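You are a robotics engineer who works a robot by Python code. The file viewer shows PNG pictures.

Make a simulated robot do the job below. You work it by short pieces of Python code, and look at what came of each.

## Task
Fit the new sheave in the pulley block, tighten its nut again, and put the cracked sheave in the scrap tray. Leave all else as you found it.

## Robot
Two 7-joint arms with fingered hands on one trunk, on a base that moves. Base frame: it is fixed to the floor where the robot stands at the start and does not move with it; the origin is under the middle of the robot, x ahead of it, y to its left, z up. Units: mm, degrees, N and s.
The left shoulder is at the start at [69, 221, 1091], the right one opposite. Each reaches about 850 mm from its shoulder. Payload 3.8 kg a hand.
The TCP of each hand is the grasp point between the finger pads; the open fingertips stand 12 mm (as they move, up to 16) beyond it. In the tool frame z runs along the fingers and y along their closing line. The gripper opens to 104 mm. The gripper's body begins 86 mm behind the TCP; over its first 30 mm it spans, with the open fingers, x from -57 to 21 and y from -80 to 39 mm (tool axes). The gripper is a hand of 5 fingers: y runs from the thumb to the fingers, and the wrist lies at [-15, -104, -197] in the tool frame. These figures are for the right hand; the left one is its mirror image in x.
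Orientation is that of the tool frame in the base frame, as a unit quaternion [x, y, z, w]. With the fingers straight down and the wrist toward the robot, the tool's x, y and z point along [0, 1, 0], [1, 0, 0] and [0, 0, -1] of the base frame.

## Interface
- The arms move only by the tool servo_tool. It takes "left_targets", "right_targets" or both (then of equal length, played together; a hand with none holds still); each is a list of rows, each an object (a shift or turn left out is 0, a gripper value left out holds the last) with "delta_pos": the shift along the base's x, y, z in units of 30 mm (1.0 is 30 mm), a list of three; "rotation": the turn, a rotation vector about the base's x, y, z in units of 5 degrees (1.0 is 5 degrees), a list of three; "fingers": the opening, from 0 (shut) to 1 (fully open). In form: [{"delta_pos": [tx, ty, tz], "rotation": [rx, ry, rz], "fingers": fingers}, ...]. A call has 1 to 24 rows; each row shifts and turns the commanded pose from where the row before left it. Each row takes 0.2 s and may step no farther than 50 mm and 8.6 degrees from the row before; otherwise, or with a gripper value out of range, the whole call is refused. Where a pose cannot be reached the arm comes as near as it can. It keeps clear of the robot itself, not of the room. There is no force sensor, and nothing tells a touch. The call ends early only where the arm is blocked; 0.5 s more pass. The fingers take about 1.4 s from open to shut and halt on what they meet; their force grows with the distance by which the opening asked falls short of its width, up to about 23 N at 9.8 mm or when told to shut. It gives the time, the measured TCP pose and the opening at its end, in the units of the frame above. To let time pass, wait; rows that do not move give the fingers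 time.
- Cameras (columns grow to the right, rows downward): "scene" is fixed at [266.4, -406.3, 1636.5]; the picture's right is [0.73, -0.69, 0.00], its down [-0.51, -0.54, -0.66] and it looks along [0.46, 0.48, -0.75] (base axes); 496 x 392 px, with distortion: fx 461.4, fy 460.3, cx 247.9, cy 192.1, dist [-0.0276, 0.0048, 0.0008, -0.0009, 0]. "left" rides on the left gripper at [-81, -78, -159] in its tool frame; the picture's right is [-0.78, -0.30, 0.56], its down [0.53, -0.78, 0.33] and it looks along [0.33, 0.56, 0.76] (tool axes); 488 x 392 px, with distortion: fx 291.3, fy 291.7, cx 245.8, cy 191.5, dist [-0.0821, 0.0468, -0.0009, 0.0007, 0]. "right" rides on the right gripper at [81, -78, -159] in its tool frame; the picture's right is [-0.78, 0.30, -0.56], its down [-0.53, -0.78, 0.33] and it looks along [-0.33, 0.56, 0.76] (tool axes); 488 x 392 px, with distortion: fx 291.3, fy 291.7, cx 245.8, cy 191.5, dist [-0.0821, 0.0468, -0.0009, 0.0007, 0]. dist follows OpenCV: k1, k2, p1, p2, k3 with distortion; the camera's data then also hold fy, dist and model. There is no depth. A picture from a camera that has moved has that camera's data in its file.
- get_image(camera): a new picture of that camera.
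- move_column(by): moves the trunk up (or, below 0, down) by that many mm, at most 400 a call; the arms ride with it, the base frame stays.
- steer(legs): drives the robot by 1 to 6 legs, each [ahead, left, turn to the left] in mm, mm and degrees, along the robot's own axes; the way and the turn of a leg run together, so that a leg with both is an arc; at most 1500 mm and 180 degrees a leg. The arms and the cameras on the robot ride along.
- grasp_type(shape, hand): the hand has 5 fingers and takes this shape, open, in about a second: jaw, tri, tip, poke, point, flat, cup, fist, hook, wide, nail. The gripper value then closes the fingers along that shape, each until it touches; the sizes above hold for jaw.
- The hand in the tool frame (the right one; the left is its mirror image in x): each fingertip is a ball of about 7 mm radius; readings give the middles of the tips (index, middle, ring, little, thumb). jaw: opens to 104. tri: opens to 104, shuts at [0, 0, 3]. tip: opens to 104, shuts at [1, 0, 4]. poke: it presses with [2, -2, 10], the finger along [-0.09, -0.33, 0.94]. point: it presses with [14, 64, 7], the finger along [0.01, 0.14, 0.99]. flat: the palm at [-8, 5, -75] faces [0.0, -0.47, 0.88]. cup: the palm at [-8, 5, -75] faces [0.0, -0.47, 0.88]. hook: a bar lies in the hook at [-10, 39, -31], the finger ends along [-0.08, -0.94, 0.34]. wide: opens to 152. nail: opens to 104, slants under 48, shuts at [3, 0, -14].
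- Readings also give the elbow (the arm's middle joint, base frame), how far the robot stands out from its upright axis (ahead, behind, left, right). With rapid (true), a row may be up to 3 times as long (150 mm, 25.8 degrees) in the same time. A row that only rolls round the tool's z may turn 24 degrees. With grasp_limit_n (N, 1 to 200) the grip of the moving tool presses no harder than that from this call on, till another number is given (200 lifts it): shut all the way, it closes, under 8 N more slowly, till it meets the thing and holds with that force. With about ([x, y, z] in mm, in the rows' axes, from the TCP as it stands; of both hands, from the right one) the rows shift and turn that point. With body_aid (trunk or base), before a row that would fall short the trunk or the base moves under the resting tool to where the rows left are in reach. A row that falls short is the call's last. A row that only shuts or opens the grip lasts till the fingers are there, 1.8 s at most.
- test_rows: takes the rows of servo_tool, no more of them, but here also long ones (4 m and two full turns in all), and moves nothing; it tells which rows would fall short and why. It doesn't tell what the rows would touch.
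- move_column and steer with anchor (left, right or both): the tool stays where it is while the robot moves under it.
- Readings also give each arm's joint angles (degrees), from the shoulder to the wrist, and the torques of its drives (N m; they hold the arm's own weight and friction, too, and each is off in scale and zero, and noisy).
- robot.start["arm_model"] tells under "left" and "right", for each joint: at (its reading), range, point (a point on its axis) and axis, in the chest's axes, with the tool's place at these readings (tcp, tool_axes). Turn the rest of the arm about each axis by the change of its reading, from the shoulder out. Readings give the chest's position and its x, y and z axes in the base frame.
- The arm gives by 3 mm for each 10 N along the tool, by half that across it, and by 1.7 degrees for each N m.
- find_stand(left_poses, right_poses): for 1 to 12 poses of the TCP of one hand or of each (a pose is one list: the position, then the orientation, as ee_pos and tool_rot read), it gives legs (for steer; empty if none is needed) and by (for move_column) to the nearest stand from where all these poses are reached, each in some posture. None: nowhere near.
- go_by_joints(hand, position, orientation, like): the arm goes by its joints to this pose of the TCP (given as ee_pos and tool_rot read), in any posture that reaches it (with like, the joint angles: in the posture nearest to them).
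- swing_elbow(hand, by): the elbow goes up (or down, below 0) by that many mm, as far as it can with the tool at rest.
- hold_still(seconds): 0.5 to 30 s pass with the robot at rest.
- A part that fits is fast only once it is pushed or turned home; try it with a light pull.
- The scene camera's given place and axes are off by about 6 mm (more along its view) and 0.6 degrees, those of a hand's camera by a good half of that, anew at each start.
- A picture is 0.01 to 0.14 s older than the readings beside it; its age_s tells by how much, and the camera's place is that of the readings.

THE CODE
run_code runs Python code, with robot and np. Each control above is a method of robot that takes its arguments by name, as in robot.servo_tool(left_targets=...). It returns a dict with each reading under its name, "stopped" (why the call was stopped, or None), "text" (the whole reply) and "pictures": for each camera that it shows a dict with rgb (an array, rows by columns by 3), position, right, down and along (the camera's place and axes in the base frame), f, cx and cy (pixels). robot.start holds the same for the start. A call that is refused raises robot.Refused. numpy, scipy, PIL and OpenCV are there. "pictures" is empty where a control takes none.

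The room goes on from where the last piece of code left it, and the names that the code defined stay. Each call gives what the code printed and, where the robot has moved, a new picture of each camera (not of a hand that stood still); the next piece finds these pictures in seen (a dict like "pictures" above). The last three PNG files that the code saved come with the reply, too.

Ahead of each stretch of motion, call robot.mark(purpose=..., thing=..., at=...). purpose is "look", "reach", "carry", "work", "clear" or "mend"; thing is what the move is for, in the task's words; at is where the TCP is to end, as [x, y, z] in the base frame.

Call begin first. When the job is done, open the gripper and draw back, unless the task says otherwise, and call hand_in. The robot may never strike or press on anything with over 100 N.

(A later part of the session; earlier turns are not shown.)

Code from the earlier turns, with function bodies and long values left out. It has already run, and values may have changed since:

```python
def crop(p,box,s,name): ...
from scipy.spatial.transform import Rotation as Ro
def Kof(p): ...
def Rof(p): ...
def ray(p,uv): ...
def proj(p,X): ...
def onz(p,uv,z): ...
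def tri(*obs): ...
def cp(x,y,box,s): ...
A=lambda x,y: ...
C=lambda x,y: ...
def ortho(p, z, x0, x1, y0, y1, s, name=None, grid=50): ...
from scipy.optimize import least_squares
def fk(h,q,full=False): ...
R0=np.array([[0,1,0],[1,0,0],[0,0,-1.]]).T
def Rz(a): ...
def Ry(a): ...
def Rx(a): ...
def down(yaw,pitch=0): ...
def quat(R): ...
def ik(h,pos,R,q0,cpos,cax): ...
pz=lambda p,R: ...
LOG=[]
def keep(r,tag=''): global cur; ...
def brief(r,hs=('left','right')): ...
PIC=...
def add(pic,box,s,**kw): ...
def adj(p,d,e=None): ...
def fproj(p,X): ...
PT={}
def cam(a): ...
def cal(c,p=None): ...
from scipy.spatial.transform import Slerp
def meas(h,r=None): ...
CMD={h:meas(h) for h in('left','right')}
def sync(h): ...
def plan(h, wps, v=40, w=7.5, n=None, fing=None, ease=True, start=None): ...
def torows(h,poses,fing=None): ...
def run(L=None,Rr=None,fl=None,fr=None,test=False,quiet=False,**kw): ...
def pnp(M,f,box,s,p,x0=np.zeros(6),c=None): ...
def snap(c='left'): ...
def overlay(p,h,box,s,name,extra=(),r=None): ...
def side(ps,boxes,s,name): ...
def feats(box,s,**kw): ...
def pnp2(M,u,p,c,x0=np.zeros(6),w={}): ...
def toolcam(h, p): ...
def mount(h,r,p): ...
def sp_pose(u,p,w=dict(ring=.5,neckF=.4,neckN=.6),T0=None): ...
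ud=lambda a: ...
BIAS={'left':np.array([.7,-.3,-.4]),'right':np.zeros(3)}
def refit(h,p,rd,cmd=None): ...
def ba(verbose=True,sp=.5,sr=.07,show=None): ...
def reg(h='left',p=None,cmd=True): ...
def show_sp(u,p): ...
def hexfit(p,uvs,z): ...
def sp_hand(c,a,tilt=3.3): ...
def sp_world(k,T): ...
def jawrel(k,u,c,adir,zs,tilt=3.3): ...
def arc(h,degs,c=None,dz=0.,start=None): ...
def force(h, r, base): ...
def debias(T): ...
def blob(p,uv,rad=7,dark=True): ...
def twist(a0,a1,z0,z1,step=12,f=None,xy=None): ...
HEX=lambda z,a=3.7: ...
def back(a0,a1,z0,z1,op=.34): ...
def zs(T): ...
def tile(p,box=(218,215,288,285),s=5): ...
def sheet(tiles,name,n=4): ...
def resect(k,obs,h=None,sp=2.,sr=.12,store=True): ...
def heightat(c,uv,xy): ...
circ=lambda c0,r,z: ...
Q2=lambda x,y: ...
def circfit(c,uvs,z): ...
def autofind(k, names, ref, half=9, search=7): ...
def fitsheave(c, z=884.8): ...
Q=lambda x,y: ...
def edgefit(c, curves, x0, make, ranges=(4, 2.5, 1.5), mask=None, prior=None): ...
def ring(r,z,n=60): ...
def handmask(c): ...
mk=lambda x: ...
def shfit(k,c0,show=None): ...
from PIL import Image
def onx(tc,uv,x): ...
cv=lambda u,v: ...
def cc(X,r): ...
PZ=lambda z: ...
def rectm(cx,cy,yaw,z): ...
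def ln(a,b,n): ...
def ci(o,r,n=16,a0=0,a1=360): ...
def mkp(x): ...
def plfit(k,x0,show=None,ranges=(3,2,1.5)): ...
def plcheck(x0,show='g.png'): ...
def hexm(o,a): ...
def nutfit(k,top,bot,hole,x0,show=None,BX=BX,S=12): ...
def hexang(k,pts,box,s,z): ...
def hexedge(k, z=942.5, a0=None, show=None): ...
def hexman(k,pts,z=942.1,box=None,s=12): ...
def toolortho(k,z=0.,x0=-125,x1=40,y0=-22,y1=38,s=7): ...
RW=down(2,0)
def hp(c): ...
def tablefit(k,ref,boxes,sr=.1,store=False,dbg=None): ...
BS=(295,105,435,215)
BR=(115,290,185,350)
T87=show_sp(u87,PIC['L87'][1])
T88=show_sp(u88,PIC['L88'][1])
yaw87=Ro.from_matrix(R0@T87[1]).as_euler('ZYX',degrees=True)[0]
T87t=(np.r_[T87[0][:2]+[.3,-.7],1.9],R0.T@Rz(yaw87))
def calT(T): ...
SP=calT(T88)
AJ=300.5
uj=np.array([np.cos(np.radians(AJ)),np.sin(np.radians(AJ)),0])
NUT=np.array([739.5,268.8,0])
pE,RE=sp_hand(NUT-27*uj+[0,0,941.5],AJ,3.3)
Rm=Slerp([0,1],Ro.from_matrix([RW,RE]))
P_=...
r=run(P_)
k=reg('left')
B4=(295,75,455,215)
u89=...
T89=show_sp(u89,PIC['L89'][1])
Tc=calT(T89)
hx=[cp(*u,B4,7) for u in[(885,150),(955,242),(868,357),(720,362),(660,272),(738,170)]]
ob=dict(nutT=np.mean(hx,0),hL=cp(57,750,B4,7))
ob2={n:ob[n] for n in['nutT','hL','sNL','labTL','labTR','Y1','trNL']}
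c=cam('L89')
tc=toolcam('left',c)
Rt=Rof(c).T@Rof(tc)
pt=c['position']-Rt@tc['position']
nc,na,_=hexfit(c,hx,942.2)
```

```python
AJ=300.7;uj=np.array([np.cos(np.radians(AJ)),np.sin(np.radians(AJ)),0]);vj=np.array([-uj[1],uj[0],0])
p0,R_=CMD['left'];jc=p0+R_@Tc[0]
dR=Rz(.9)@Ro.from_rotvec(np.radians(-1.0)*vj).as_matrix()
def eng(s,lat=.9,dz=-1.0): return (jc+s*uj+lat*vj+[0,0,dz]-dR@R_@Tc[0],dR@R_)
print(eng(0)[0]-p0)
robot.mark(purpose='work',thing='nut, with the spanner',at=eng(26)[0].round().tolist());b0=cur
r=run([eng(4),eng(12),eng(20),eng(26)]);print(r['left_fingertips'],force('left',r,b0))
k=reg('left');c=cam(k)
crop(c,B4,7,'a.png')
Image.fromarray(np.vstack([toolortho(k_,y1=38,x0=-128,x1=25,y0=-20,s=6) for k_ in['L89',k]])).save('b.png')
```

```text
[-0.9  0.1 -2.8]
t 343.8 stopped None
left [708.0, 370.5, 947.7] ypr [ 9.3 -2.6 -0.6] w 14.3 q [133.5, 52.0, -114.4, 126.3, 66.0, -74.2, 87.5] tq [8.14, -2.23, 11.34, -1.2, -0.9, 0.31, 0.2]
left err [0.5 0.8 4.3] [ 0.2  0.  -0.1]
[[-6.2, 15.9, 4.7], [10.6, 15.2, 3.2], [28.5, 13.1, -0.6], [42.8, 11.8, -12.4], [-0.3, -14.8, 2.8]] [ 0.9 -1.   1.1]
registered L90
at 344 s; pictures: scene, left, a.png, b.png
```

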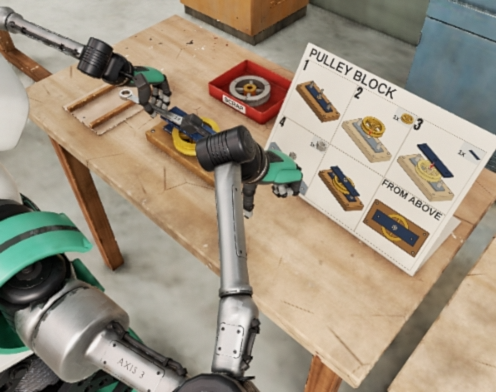

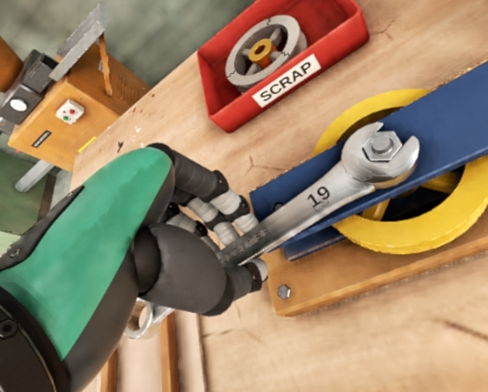

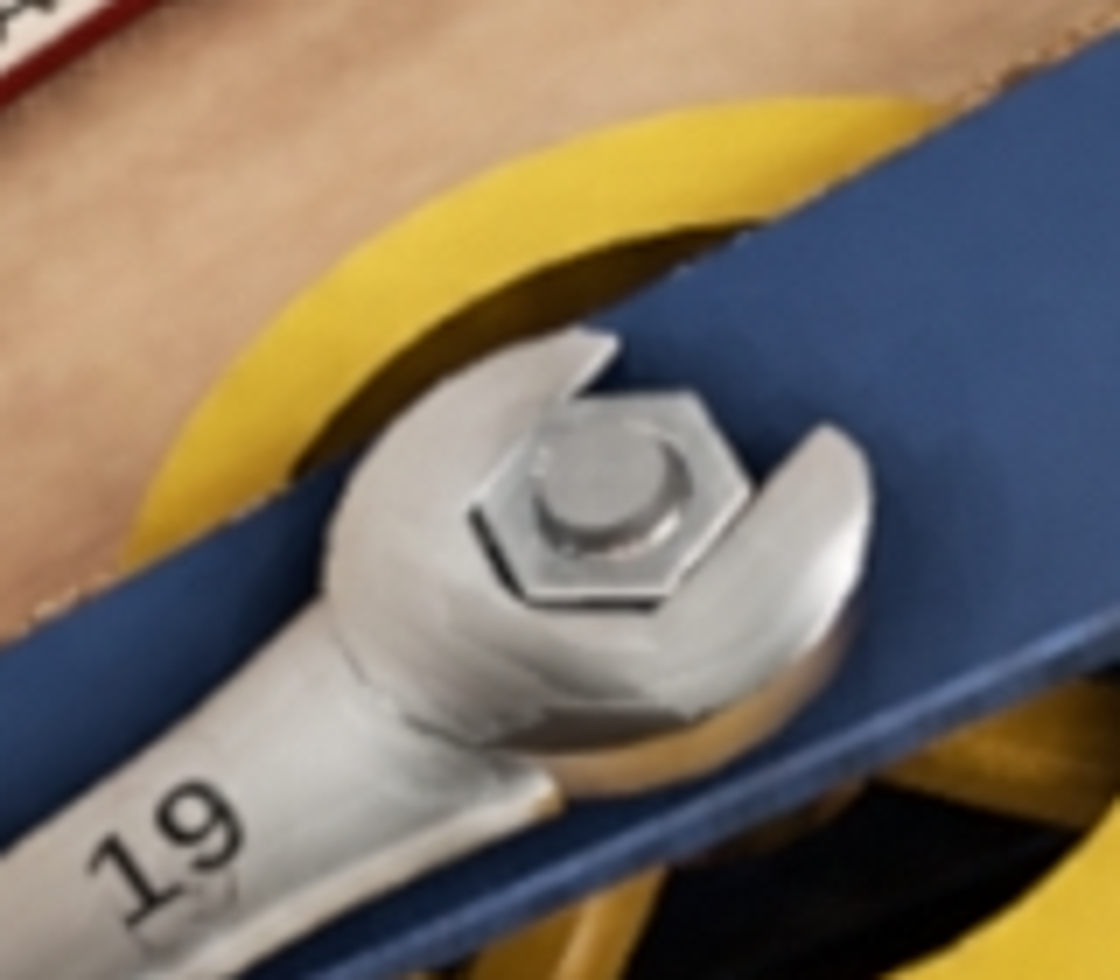

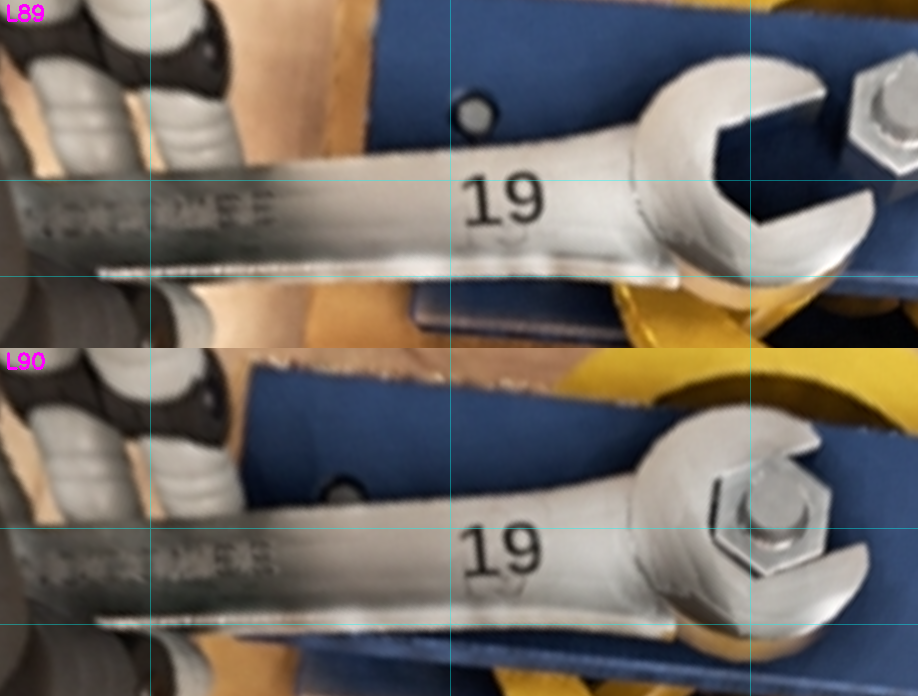

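```python
AXc=np.array([739.0,268.0,938.]);E0=CMD['left'];b0=cur
def turn(degs,**kw):
    r=run(arc('left',degs,c=AXc,start=E0),**kw);F=force('left',r,b0)
    pp,R=meas('left');print('tips',r['left_fingertips'][:3],r['left_fingertips'][4],r['left_width'],'F in tool',(R.T@F).round(1))
    k=reg('left');ob=autofind(k,['sNL','labTL','labTR','Y1','trNL','trNR','sFL','Y3','Y4'],'L89',half=6,search=5)
    return k
def nutang(k,a0,show='a.png'):
    x=hexedge(k,942.2,a0);c=cam(k);overlay(c,None,(335,105,435,195),10,show,extra=[hexm([x[0],x[1],942.2],x[2])]);return x[2]
k=turn([-2,-5,-7.5]);print()
a=nutang(k,-3)
Image.fromarray(np.vstack([toolortho(k_,y1=38,x0=-128,x1=25,y0=-20,s=6) for k_ in['L90',k]])).save('b.png')
```

```text
t 344.7 stopped None
left [722.0, 373.9, 947.4] ypr [ 1.9 -2.7 -0.6] w 14.2 q [134.8, 54.0, -116.3, 124.1, 67.2, -67.2, 77.8] tq [7.41, -2.15, 10.93, -1.44, -0.89, 0.3, -0.03]
left err [1.  0.9 4. ] [ 0.2 -0.  -0.1]
tips [[-6.2, 15.5, 4.4], [10.6, 15.2, 3.2], [28.5, 13.1, -0.6]] [-0.3, -14.8, 2.8] 14.2 F in tool [0.1 0.8 1.7]
registered L91
sNL 0.89; labTL 0.99; labTR 1.0; Y1 0.99; trNL 0.99; trNR 0.36; sFL 0.78; 
L91 hex [739.1 269. ] corner 55.4 36 0.22 74
at 345 s; pictures: scene, left, a.png, b.png
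```

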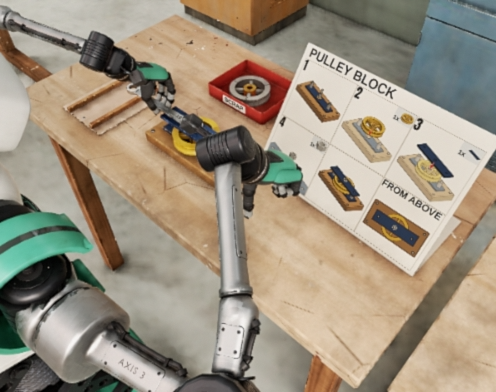

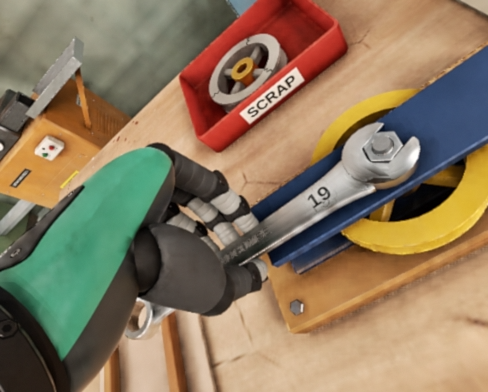

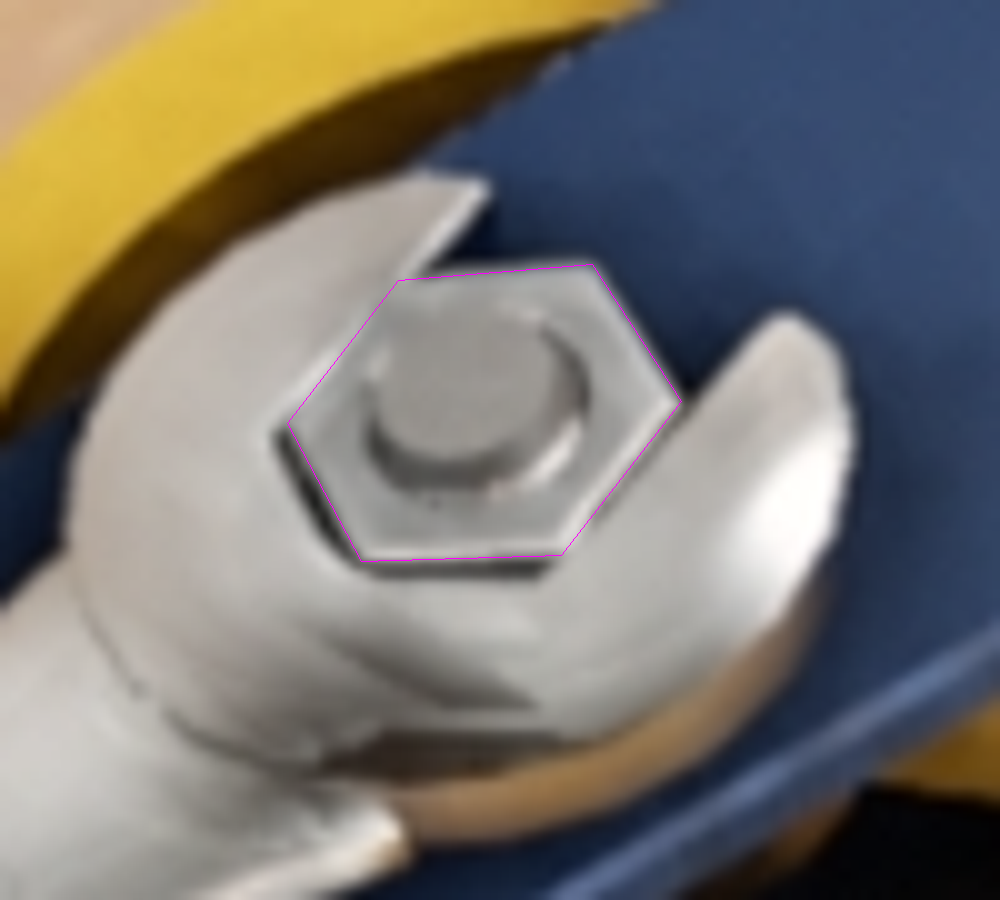

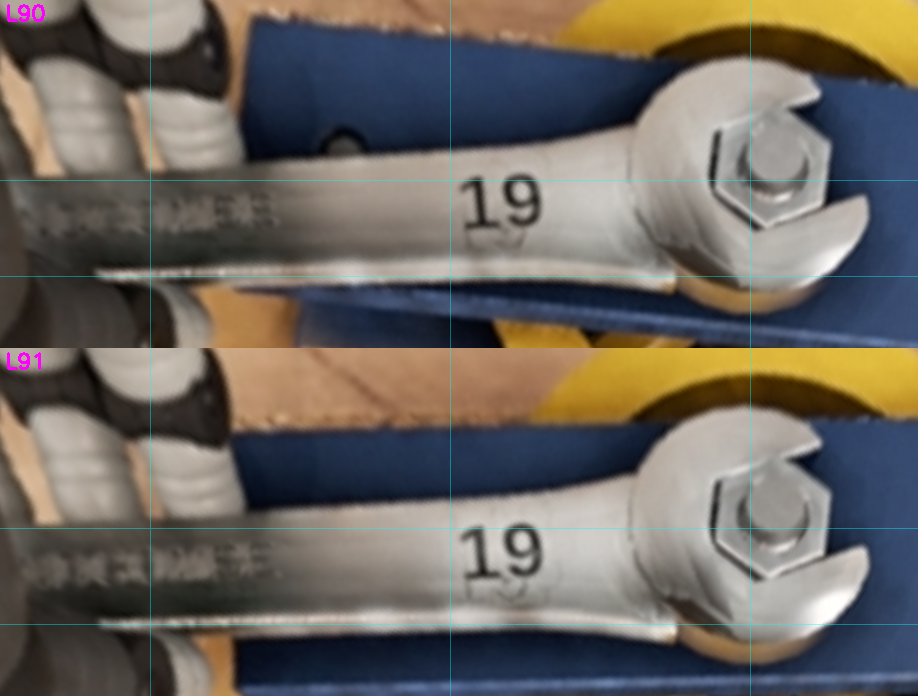

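```python
th=-7.5;an=-4.6;TS=[]
for i in range(3):
    k=turn([th-4,th-8]);th-=8;print()
    x=hexedge(k,942.2,an-6);an=x[2];F=meas('left')[1].T@force('left',cur,b0)
    print('hand',th,'nut',round(an,1),'lag',round(an-.7-th,1));TS.append(toolortho(k,y1=38,x0=-128,x1=25,y0=-20,s=6))
    if abs(F[1])>6 or an-.7-th>4.5:break
Image.fromarray(np.vstack(TS)).save('b.png')
```

```text
t 345.4 stopped None
left [737.0, 374.3, 947.6] ypr [-6.1 -2.9 -0.7] w 13.9 q [133.3, 55.6, -115.7, 121.0, 69.2, -60.9, 66.5] tq [8.17, -1.91, 11.63, -0.78, -0.81, 0.65, 0.16]
left err [ 1.2 -0.2  4.2] [ 0.1 -0.2 -0.1]
tips [[-6.2, 15.5, 4.4], [10.6, 15.2, 3.2], [27.5, 11.7, -0.2]] [-0.3, -14.8, 2.8] 13.9 F in tool [-1.4  0.2 -0.2]
registered L92
sNL 0.71; labTL 1.0; labTR 0.99; Y1 0.65; trNL 0.34; trNR 0.08; sFL 0.4; 
L92 hex [738.8 269.2] corner 47.4 36 0.03 66
hand -15.5 nut -12.6 lag 2.2
t 346.3 stopped None
left [752.0, 374.0, 948.4] ypr [-14.   -2.9  -0.6] w 13.8 q [131.6, 55.8, -114.8, 116.6, 73.7, -55.4, 54.1] tq [9.0, -2.42, 12.75, -1.17, -0.79, 0.94, 0.13]
left err [1.3 0.1 5. ] [ 0.1 -0.3  0.1]
tips [[-6.2, 15.5, 4.4], [11.9, 14.1, 2.5], [27.5, 11.7, -0.2]] [0.0, -15.9, 4.4] 13.8 F in tool [-2.1  0.6 -2. ]
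registered L93
sNL 0.91; labTL 0.99; labTR 0.99; Y1 0.14; trNL 0.23; trNR 0.08; sFL 0.25; 
L93 hex [738.8 269.9] corner 39.2 36 0.04 65
hand -23.5 nut -20.8 lag 2.0
t 347.1 stopped None
left [764.7, 370.8, 949.1] ypr [-22.2  -2.6  -0.6] w 11.9 q [129.5, 55.2, -113.5, 111.9, 80.0, -50.9, 40.5] tq [9.36, -2.29, 12.88, -1.6, -0.79, 1.0, 0.04]
left err [-0.6 -0.4  5.7] [ 0.2 -0.  -0.1]
tips [[-4.9, 14.3, 3.7], [11.9, 14.1, 2.5], [27.9, 11.3, 0.6]] [-0.1, -16.2, 3.9] 11.9 F in tool [-1.6  1.2 -2.6]
registered L94
sNL 0.84; labTL 0.85; labTR 0.99; Y1 0.56; trNL 0.76; trNR 0.26; sFL 0.69; 
L94 hex [740.2 269. ] corner 33.6 36 0.21 78
hand -31.5 nut -26.4 lag 4.4
at 347 s; pictures: scene, left, b.png
```

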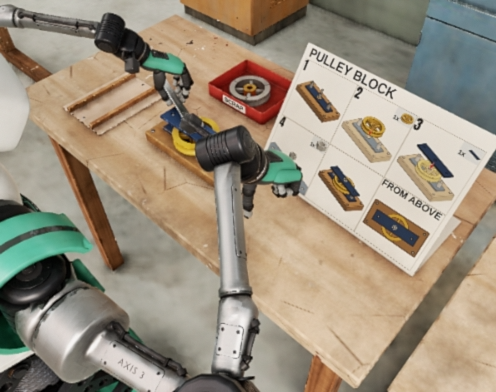

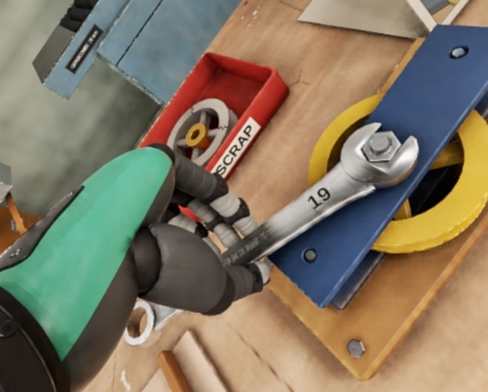

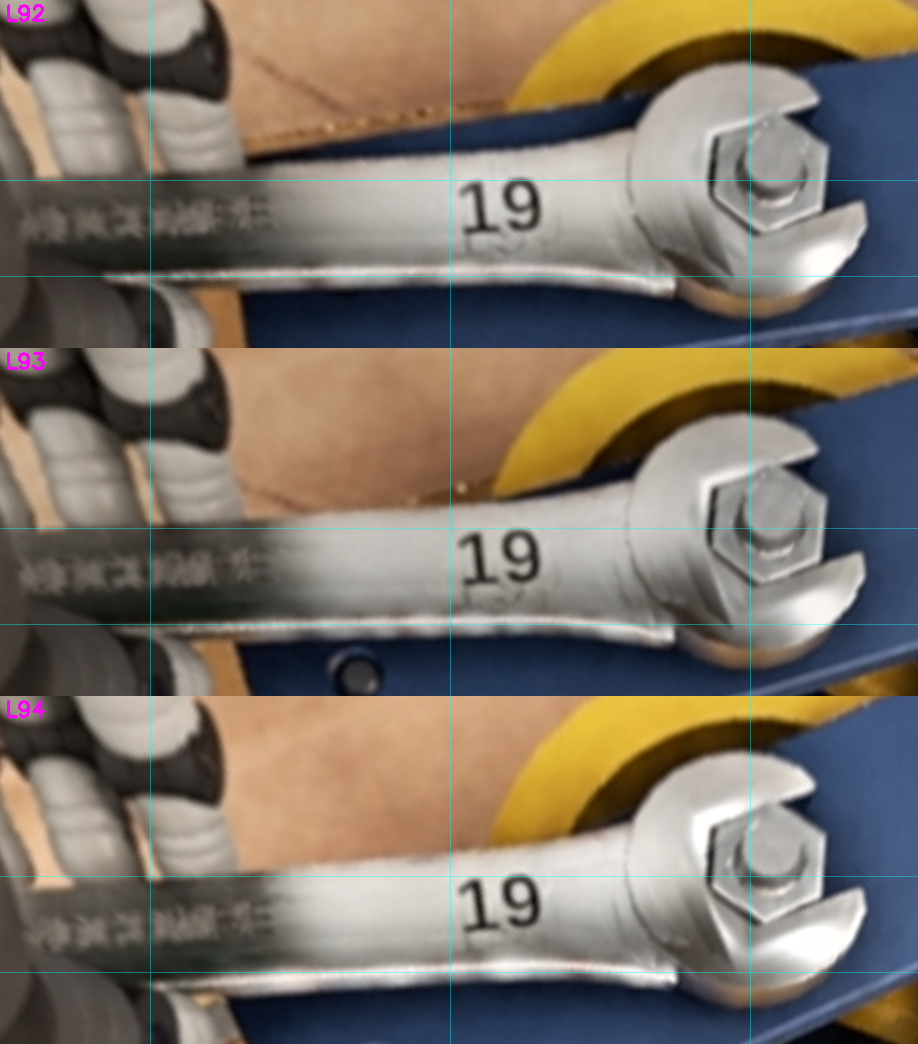

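```python
sheet([tile(PIC[k_][1],(195,195,315,305),4) for k_ in['L90','L92','L93','L94']],'n.png',2)
AM=robot.start['arm_model']['left'];print(AM)
```

```text
{'at': [80.52, 42.41, -35.9, 106.59, 53.23, -105.3, 39.04], 'range': [[-66.0, 170.0], [-23.0, 147.0], [-147.0, 147.0], [2.0, 144.0], [-164.0, 164.0], [-115.0, 115.0], [-172.0, 172.0]], 'point': [[39.6, 152.1, 0.2], [39.6, 221.1, 0.2], [103.4, 280.2, -10.4], [267.8, 405.2, -13.5], [323.6, 356.9, 66.7], [389.1, 221.4, 231.3], [430.6, 221.4, 195.1]], 'axis': [[0.0, -1.0, 0.0], [0.1644, 0.0, 0.9864], [-0.7283, -0.6744, 0.1214], [0.4424, -0.5981, -0.6683], [-0.2936, 0.6075, -0.7381], [-0.414, -0.7767, -0.4747], [-0.7536, 0.0, 0.6573]], 'slides': [False, False, False, False, False, False, False], 'tcp': [532.0, 206.4, 59.8], 'tool_axes': [[0.0, 1.0, 0.0], [0.9785, 0.0, 0.2063], [0.2063, 0.0, -0.9785]]}
at 347 s; pictures: n.png
```

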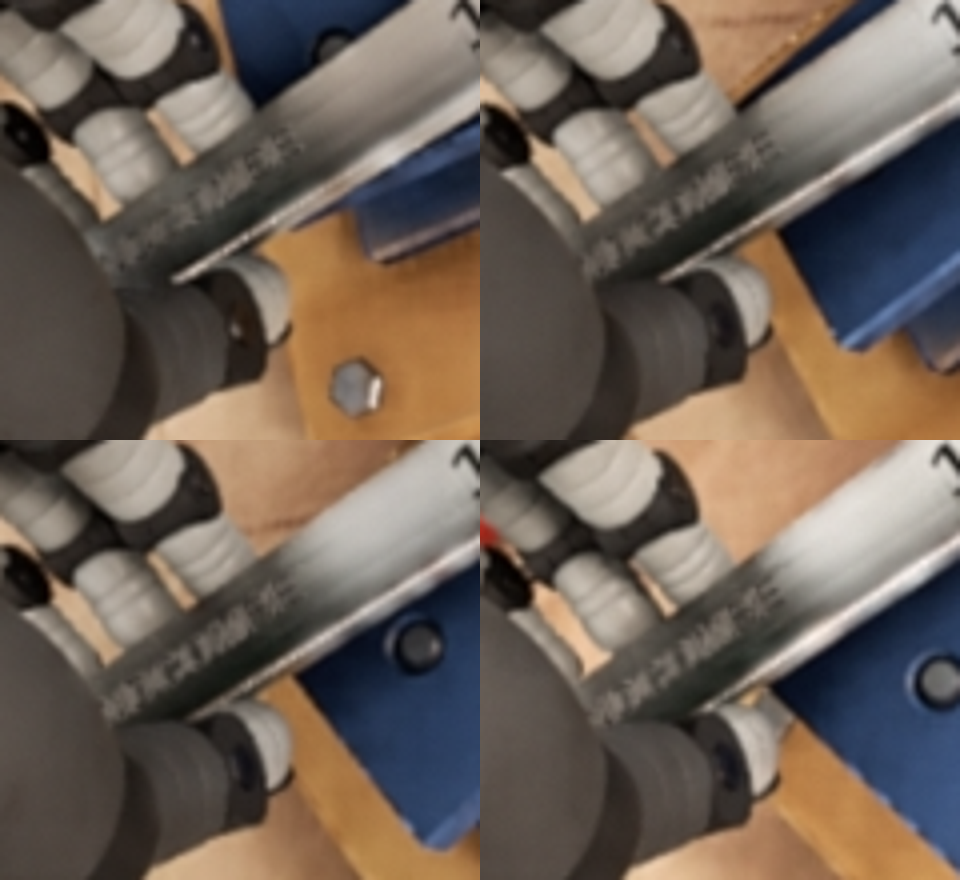

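```python
AM=robot.start['arm_model']
def chain(h,q):
    m=AM[h];R=np.eye(3);t=np.zeros(3);out=[]
    for i in range(7):
        a=np.array(m['axis'][i]);a=a/np.linalg.norm(a);p=np.array(m['point'][i])
        pw,aw=R@p+t,R@a
        Ri=Ro.from_rotvec(a*np.radians(q[i]-m['at'][i])).as_matrix();t=R@(p-Ri@p)+t;R=R@Ri
        out.append((pw/1000,aw,R.copy()))
    return out,(R@np.array(m['tcp'])+t)/1000
def reg_rows(rr,h='left'):
    q=rr[h+'_joint angles'];ch,T=chain(h,q);Rc=np.array(rr['chest axes']).T;g=Rc.T@[0,0,9.81];A=np.zeros((7,35));J=np.zeros((3,7))
    for i in range(7):
        p,a,_=ch[i];J[:,i]=Rc@np.cross(a,T-p);A[i,28+i]=1
        for j in range(i,7):
            pj,_,Rj=ch[j];A[i,4*j]=np.cross(a,pj-p)@g
            for d in range(3):A[i,4*j+1+d]=np.cross(a,Rj[:,d])@g
    return A,J
RS_=[rr for tag,rr in LOG if 'left_joint torques' in rr and 'chest axes' in rr and rr['time_s']>4]
As=[reg_rows(rr) for rr in RS_];Y=np.array([rr['left_joint torques'] for rr in RS_]);sg=np.array([.8,.8,.7,.5,.2,.2,.08])
Aall=np.vstack([a/sg[:,None] for a,_ in As]);yall=(Y/sg).ravel()
sol=least_squares(lambda x:np.r_[Aall@x-yall,x*.02],np.zeros(35),jac=lambda x:np.vstack([Aall,.02*np.eye(35)]),loss='soft_l1').x
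print('rms',np.array([y-a@sol for (a,_),y in zip(As,Y)]).std(0).round(2).tolist())
def push(rr):
    A,J=reg_rows(rr);res=np.array(rr['left_joint torques'])-A@sol
    F=np.linalg.lstsq((J/sg).T,res/sg,rcond=None)[0];return meas('left',rr)[1].T@F
for rr in RS_:
    if 31<rr['time_s']<38 or rr['time_s']>338:print(rr['time_s'],push(rr).round(1))
```

```text
rms [0.72, 0.45, 1.14, 0.37, 0.18, 0.2, 0.05]
31.7 [ 0.4  0.2 -0.5]
32.8 [0.  0.5 0.4]
34.0 [-0.7  0.1 -0.1]
35.4 [-1.7 -0.3 -0.5]
37.7 [0.1 0.9 1.5]
338.3 [-0. -1. -1.]
339.4 [ 0.5 -1.6 -3. ]
340.5 [ 0.2 -1.6 -3.5]
342.7 [-0.1 -1.1 -1.8]
343.8 [-1.7  0.3 -1.8]
344.7 [-0.3  0.7 -0.4]
345.4 [-1.4  0.5 -1.5]
346.3 [-1.3  1.4 -2.8]
347.1 [ 0.1  2.1 -2.5]
at 347 s; pictures: none, as the robot has not moved
```

```python
crop(cam('L94'),BS,8,'a.png')
sheet([tile(PIC[k_][1],BR,6) for k_ in['L87','L90','L92','L93','L94','L17']],'c.png',3)
```

```text
at 347 s; pictures: a.png, c.png
```

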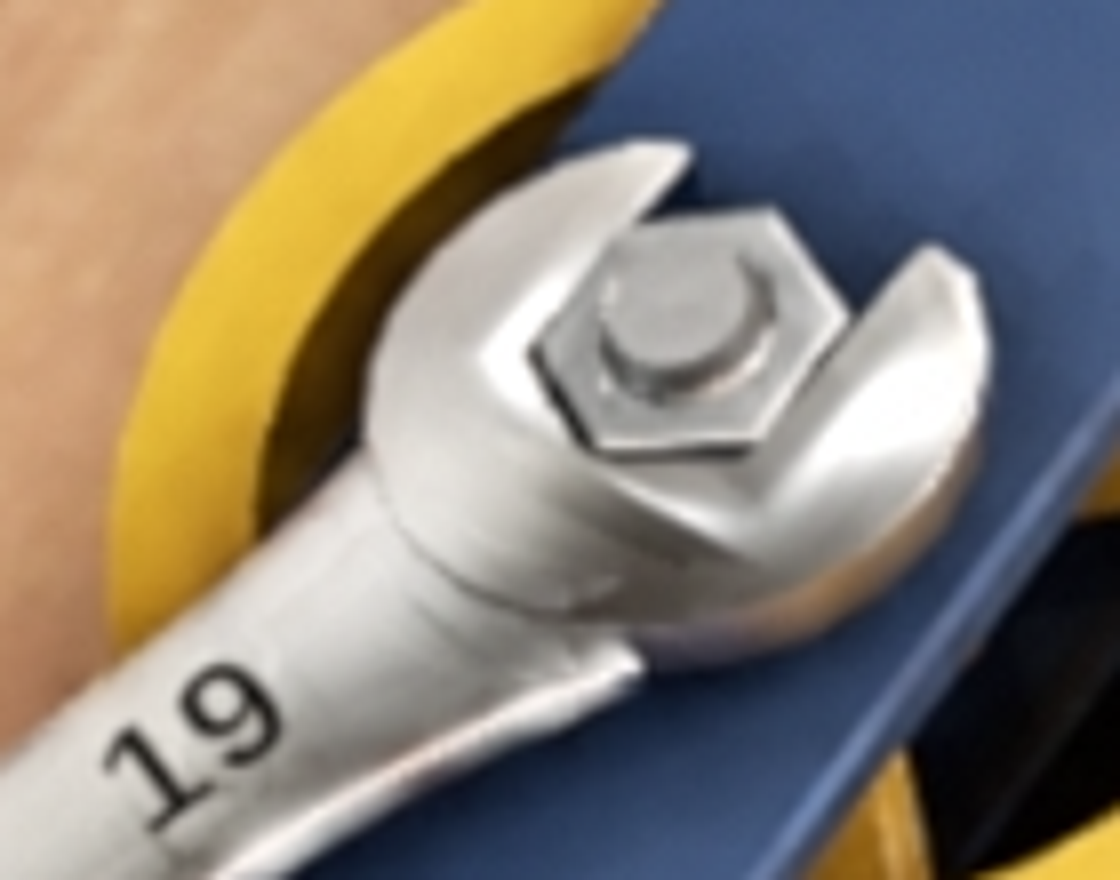

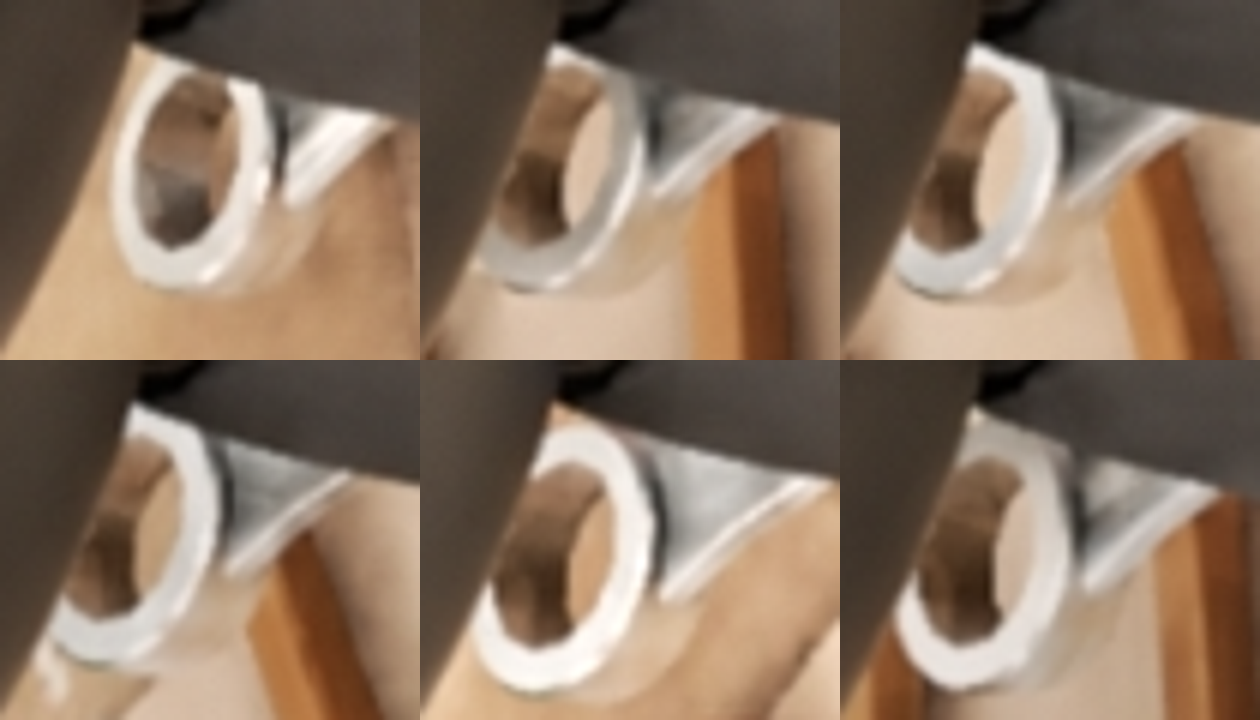

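```python
def turn2(dz_):
    r=run([(arc('left',[d],c=AXc,start=E0)[0][0]+[0,0,z],arc('left',[d],c=AXc,start=E0)[0][1]) for d,z in dz_])
    print('tips',r['left_fingertips'][:3],r['left_fingertips'][4],r['left_width'],'push',push(r).round(1))
    return reg('left')
k=turn2([(-34,-2),(-37.5,-3)]);an=nutang(k,an-4);print(an)
Image.fromarray(np.vstack([toolortho(k_,y1=38,x0=-128,x1=25,y0=-20,s=6) for k_ in['L93','L94',k]])).save('b.png')
```

```text
t 348.0 stopped None
left [775.3, 369.1, 946.0] ypr [-28.1  -2.9  -0.8] w 12.6 q [127.2, 54.1, -113.1, 107.6, 85.4, -47.3, 29.8] tq [8.94, -1.84, 12.91, -1.33, -0.8, 1.35, 0.05]
left err [-0.6  1.2  5.6] [-0.1 -0.2 -0.1]
tips [[-5.4, 12.7, 4.1], [11.9, 14.1, 2.5], [27.9, 11.3, 0.6]] [-0.6, -17.0, 4.2] 12.6 push [ 0.3  4.2 -0.8]
registered L95
L95 hex [739.2 269.6] corner 26.9 36 0.13 69
-33.07710369089627
at 348 s; pictures: scene, left, a.png, b.png
```

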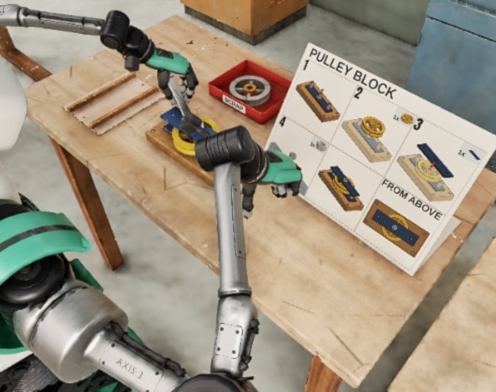

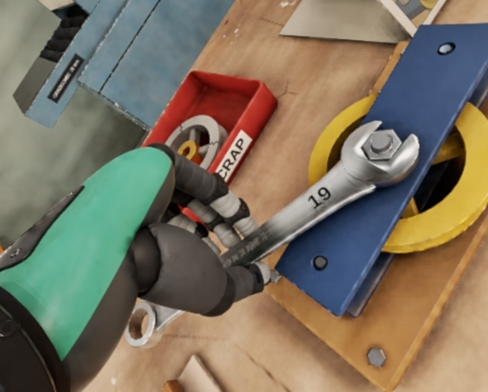

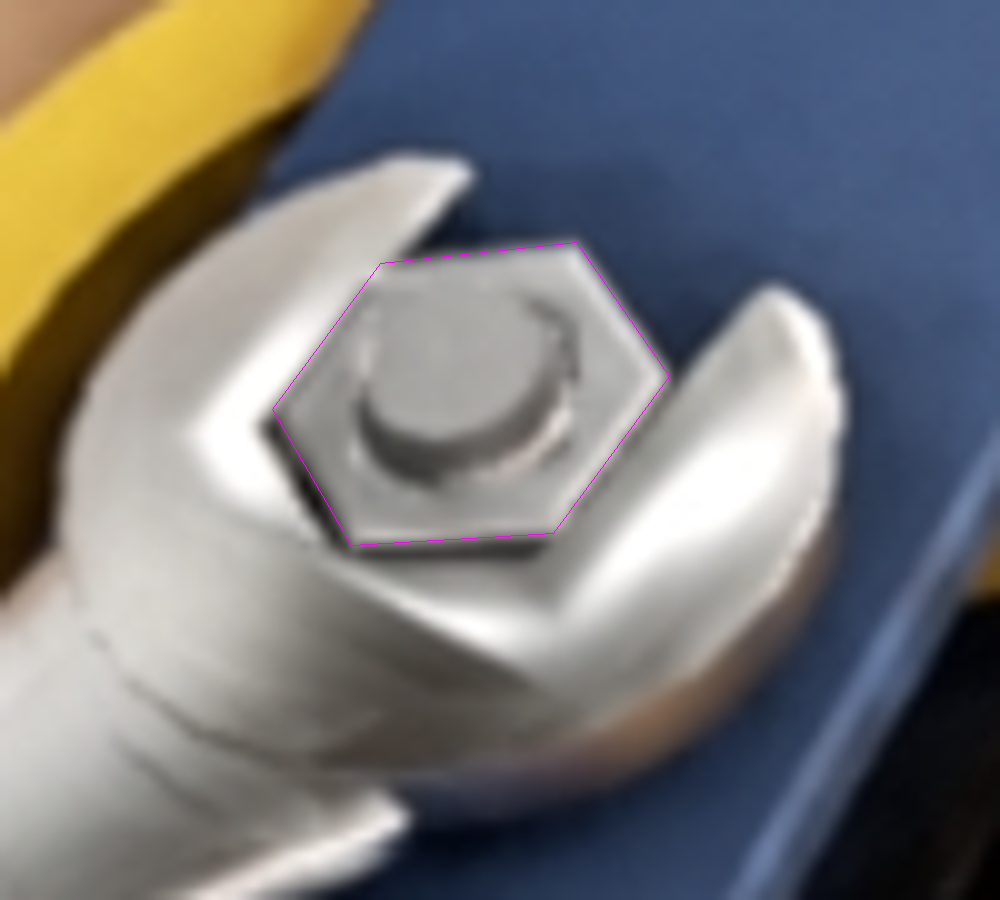

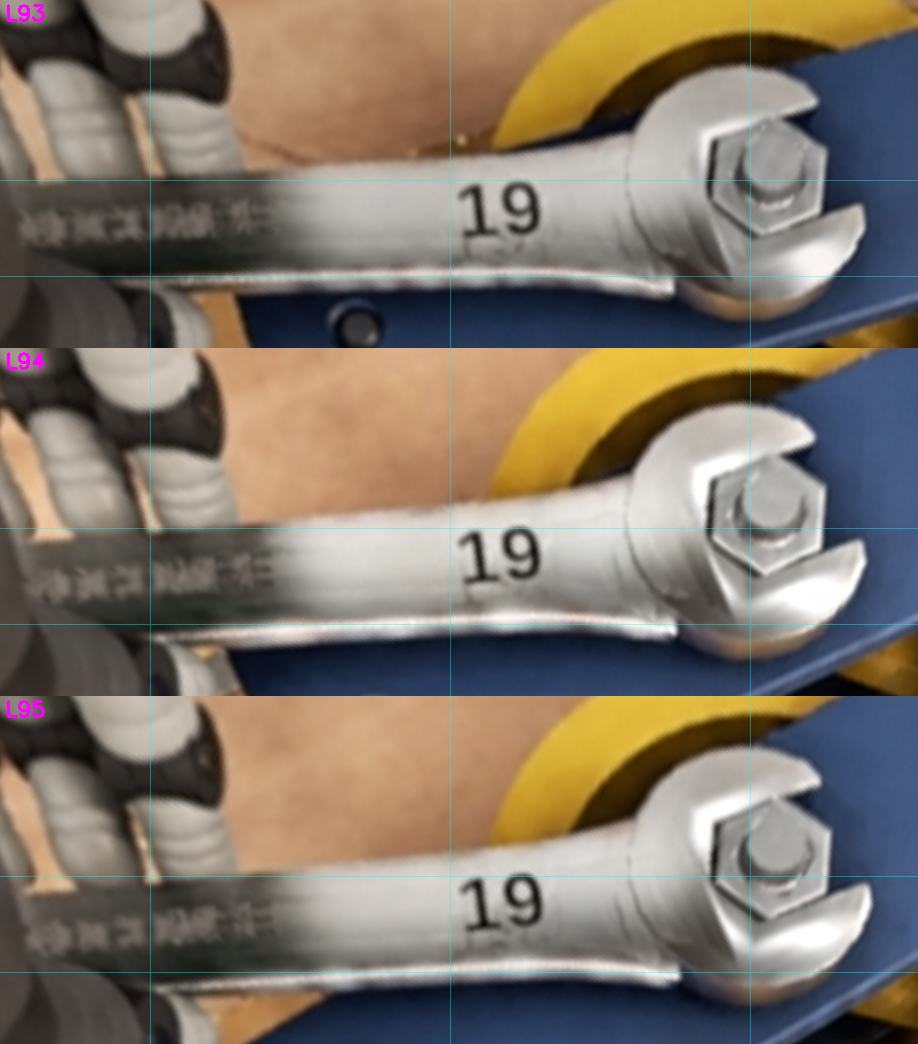

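```python
th=-37.5;zz=-3;TS=[]
for i in range(2):
    k=turn2([(th-3.5,zz-.7),(th-7,zz-1)]);th-=7;zz-=1;an0=an;an=nutang(k,an-5);print('hand',th,'nut',round(an,1),'lag',round(an-.7-th,1))
    TS.append(toolortho(k,y1=38,x0=-128,x1=25,y0=-20,s=6))
    if push(cur)[1]>9 or an0-an<4.5:break
Image.fromarray(np.vstack(TS)).save('b.png')
```

```text
t 348.9 stopped None
left [786.3, 363.8, 943.8] ypr [-35.2  -2.8  -0.7] w 12.7 q [124.2, 52.4, -110.8, 102.3, 93.0, -45.8, 16.1] tq [10.33, -1.8, 12.99, -1.51, -0.66, 1.61, 0.03]
left err [-1.5  1.2  4.4] [ 0.1 -0.2 -0.2]
tips [[-5.4, 12.7, 4.1], [11.9, 14.1, 2.5], [27.9, 11.3, 0.6]] [-1.3, -18.0, 4.4] 12.7 push [ 1.2  4.7 -1.4]
registered L96
L96 hex [739.5 268.9] corner 21.0 36 0.24 81
hand -44.5 nut -39.0 lag 4.8
t 349.7 stopped None
left [797.1, 357.4, 943.9] ypr [-41.9  -3.2  -0.5] w 13.3 q [120.8, 50.6, -107.8, 97.4, 100.0, -45.7, 3.4] tq [10.55, -3.01, 13.8, -0.79, -0.43, 1.95, -0.04]
left err [-1.9  1.4  5.5] [-0.1 -0.6  0.1]
tips [[-5.3, 12.5, 3.8], [11.9, 14.1, 2.5], [27.9, 11.3, 0.6]] [-0.7, -19.3, 4.2] 13.3 push [ 1.1  6.4 -0.7]
registered L97
L97 hex [740.  269.1] corner 15.2 36 0.15 83
hand -51.5 nut -44.8 lag 6.0
at 350 s; pictures: scene, left, a.png, b.png
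```

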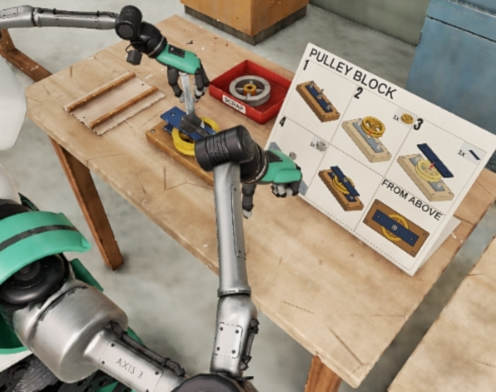

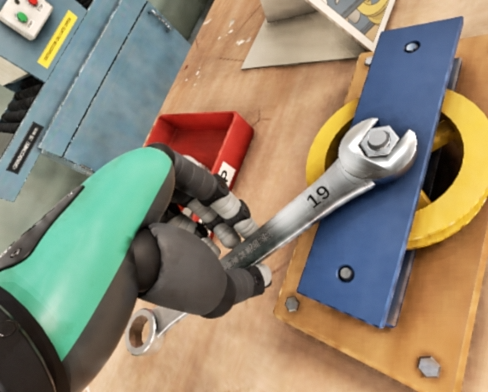

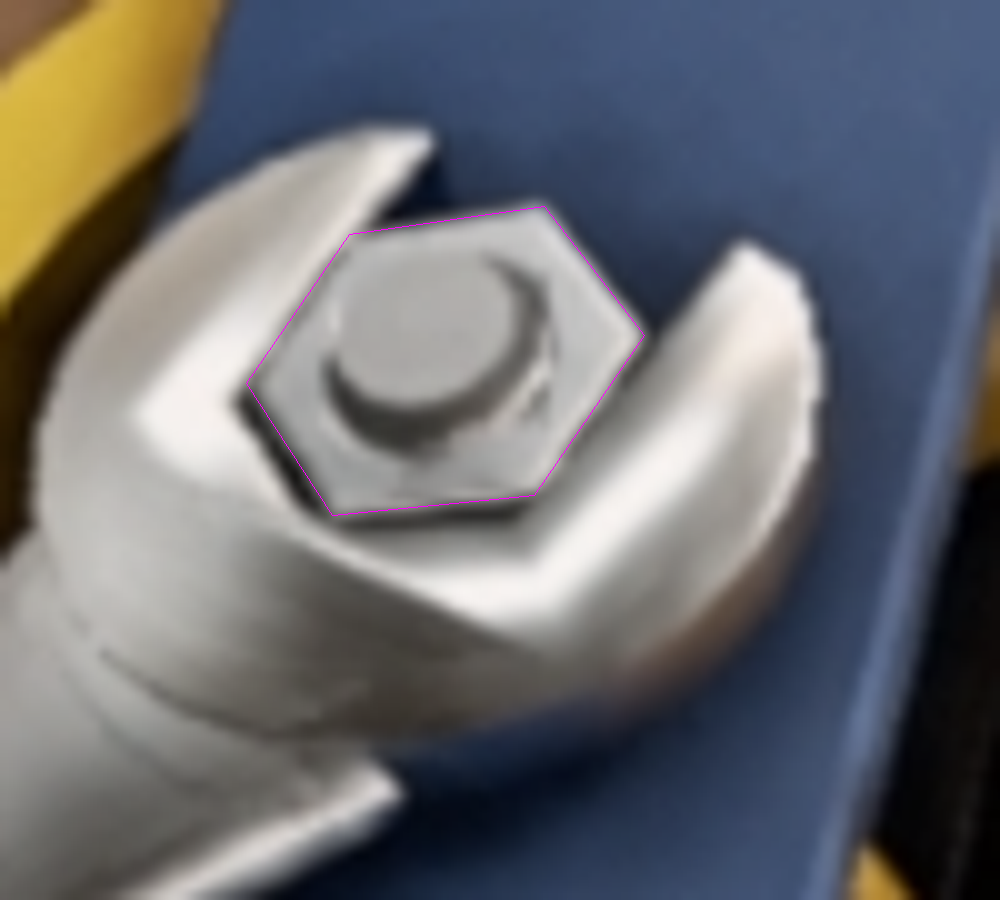

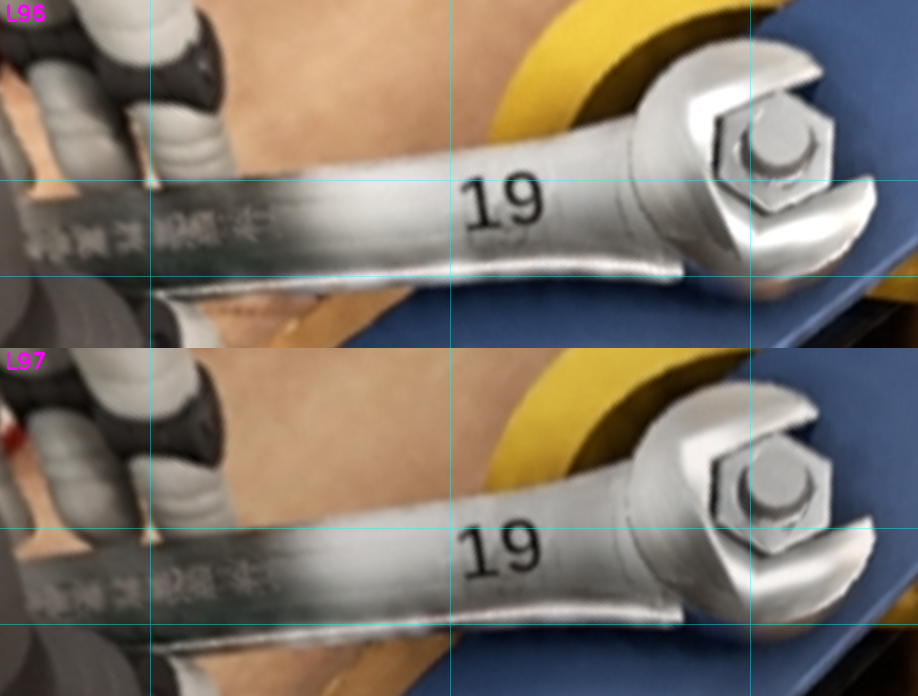

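```python
TS=[]
for i in range(2):
    k=turn2([(th-4,zz-.2),(th-8,zz-.4)]);th-=8;zz-=.4;an0=an;an=nutang(k,an-5);print('hand',th,'nut',round(an,1),'lag',round(an-.7-th,1))
    TS.append(toolortho(k,y1=42,x0=-128,x1=25,y0=-26,s=6))
    if push(cur)[1]>12 or an0-an<4.5 or cur['left_width']<11:break
Image.fromarray(np.vstack(TS)).save('b.png')
```

```text
t 350.4 stopped None
left [808.3, 350.7, 942.6] ypr [-50.1  -2.6  -0.7] w 14.3 q [118.2, 46.9, -105.4, 90.1, 109.3, -48.0, -11.8] tq [11.74, -3.28, 15.03, -1.16, -0.06, 2.27, 0.01]
left err [-2.4  3.9  4.6] [ 0.2 -0.1 -0.1]
tips [[-5.8, 9.8, 3.7], [11.9, 14.1, 2.5], [27.9, 11.3, 0.6]] [-2.0, -21.7, 3.8] 14.3 push [ 2.   7.3 -2.3]
registered L98
L98 hex [740.1 268.3] corner 9.7 36 0.11 90
hand -59.5 nut -50.3 lag 8.5
t 351.2 stopped None
left [820.6, 340.5, 942.6] ypr [-58.   -2.5  -0.6] w 14.2 q [114.1, 43.0, -101.1, 82.7, 115.3, -52.1, -24.8] tq [12.5, -3.8, 15.4, -0.54, 0.42, 2.54, 0.11]
left err [-0.3  4.5  5. ] [ 0.3 -0.1  0. ]
tips [[-5.8, 9.8, 3.7], [11.9, 14.1, 2.5], [27.9, 11.3, 0.6]] [-3.2, -22.2, 4.9] 14.2 push [ 2.2  8.8 -2.6]
registered L99
L99 hex [740.5 267.8] corner 2.2 24 0.01 54
hand -67.5 nut -57.8 lag 9.0
at 351 s; pictures: scene, left, a.png, b.png
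```

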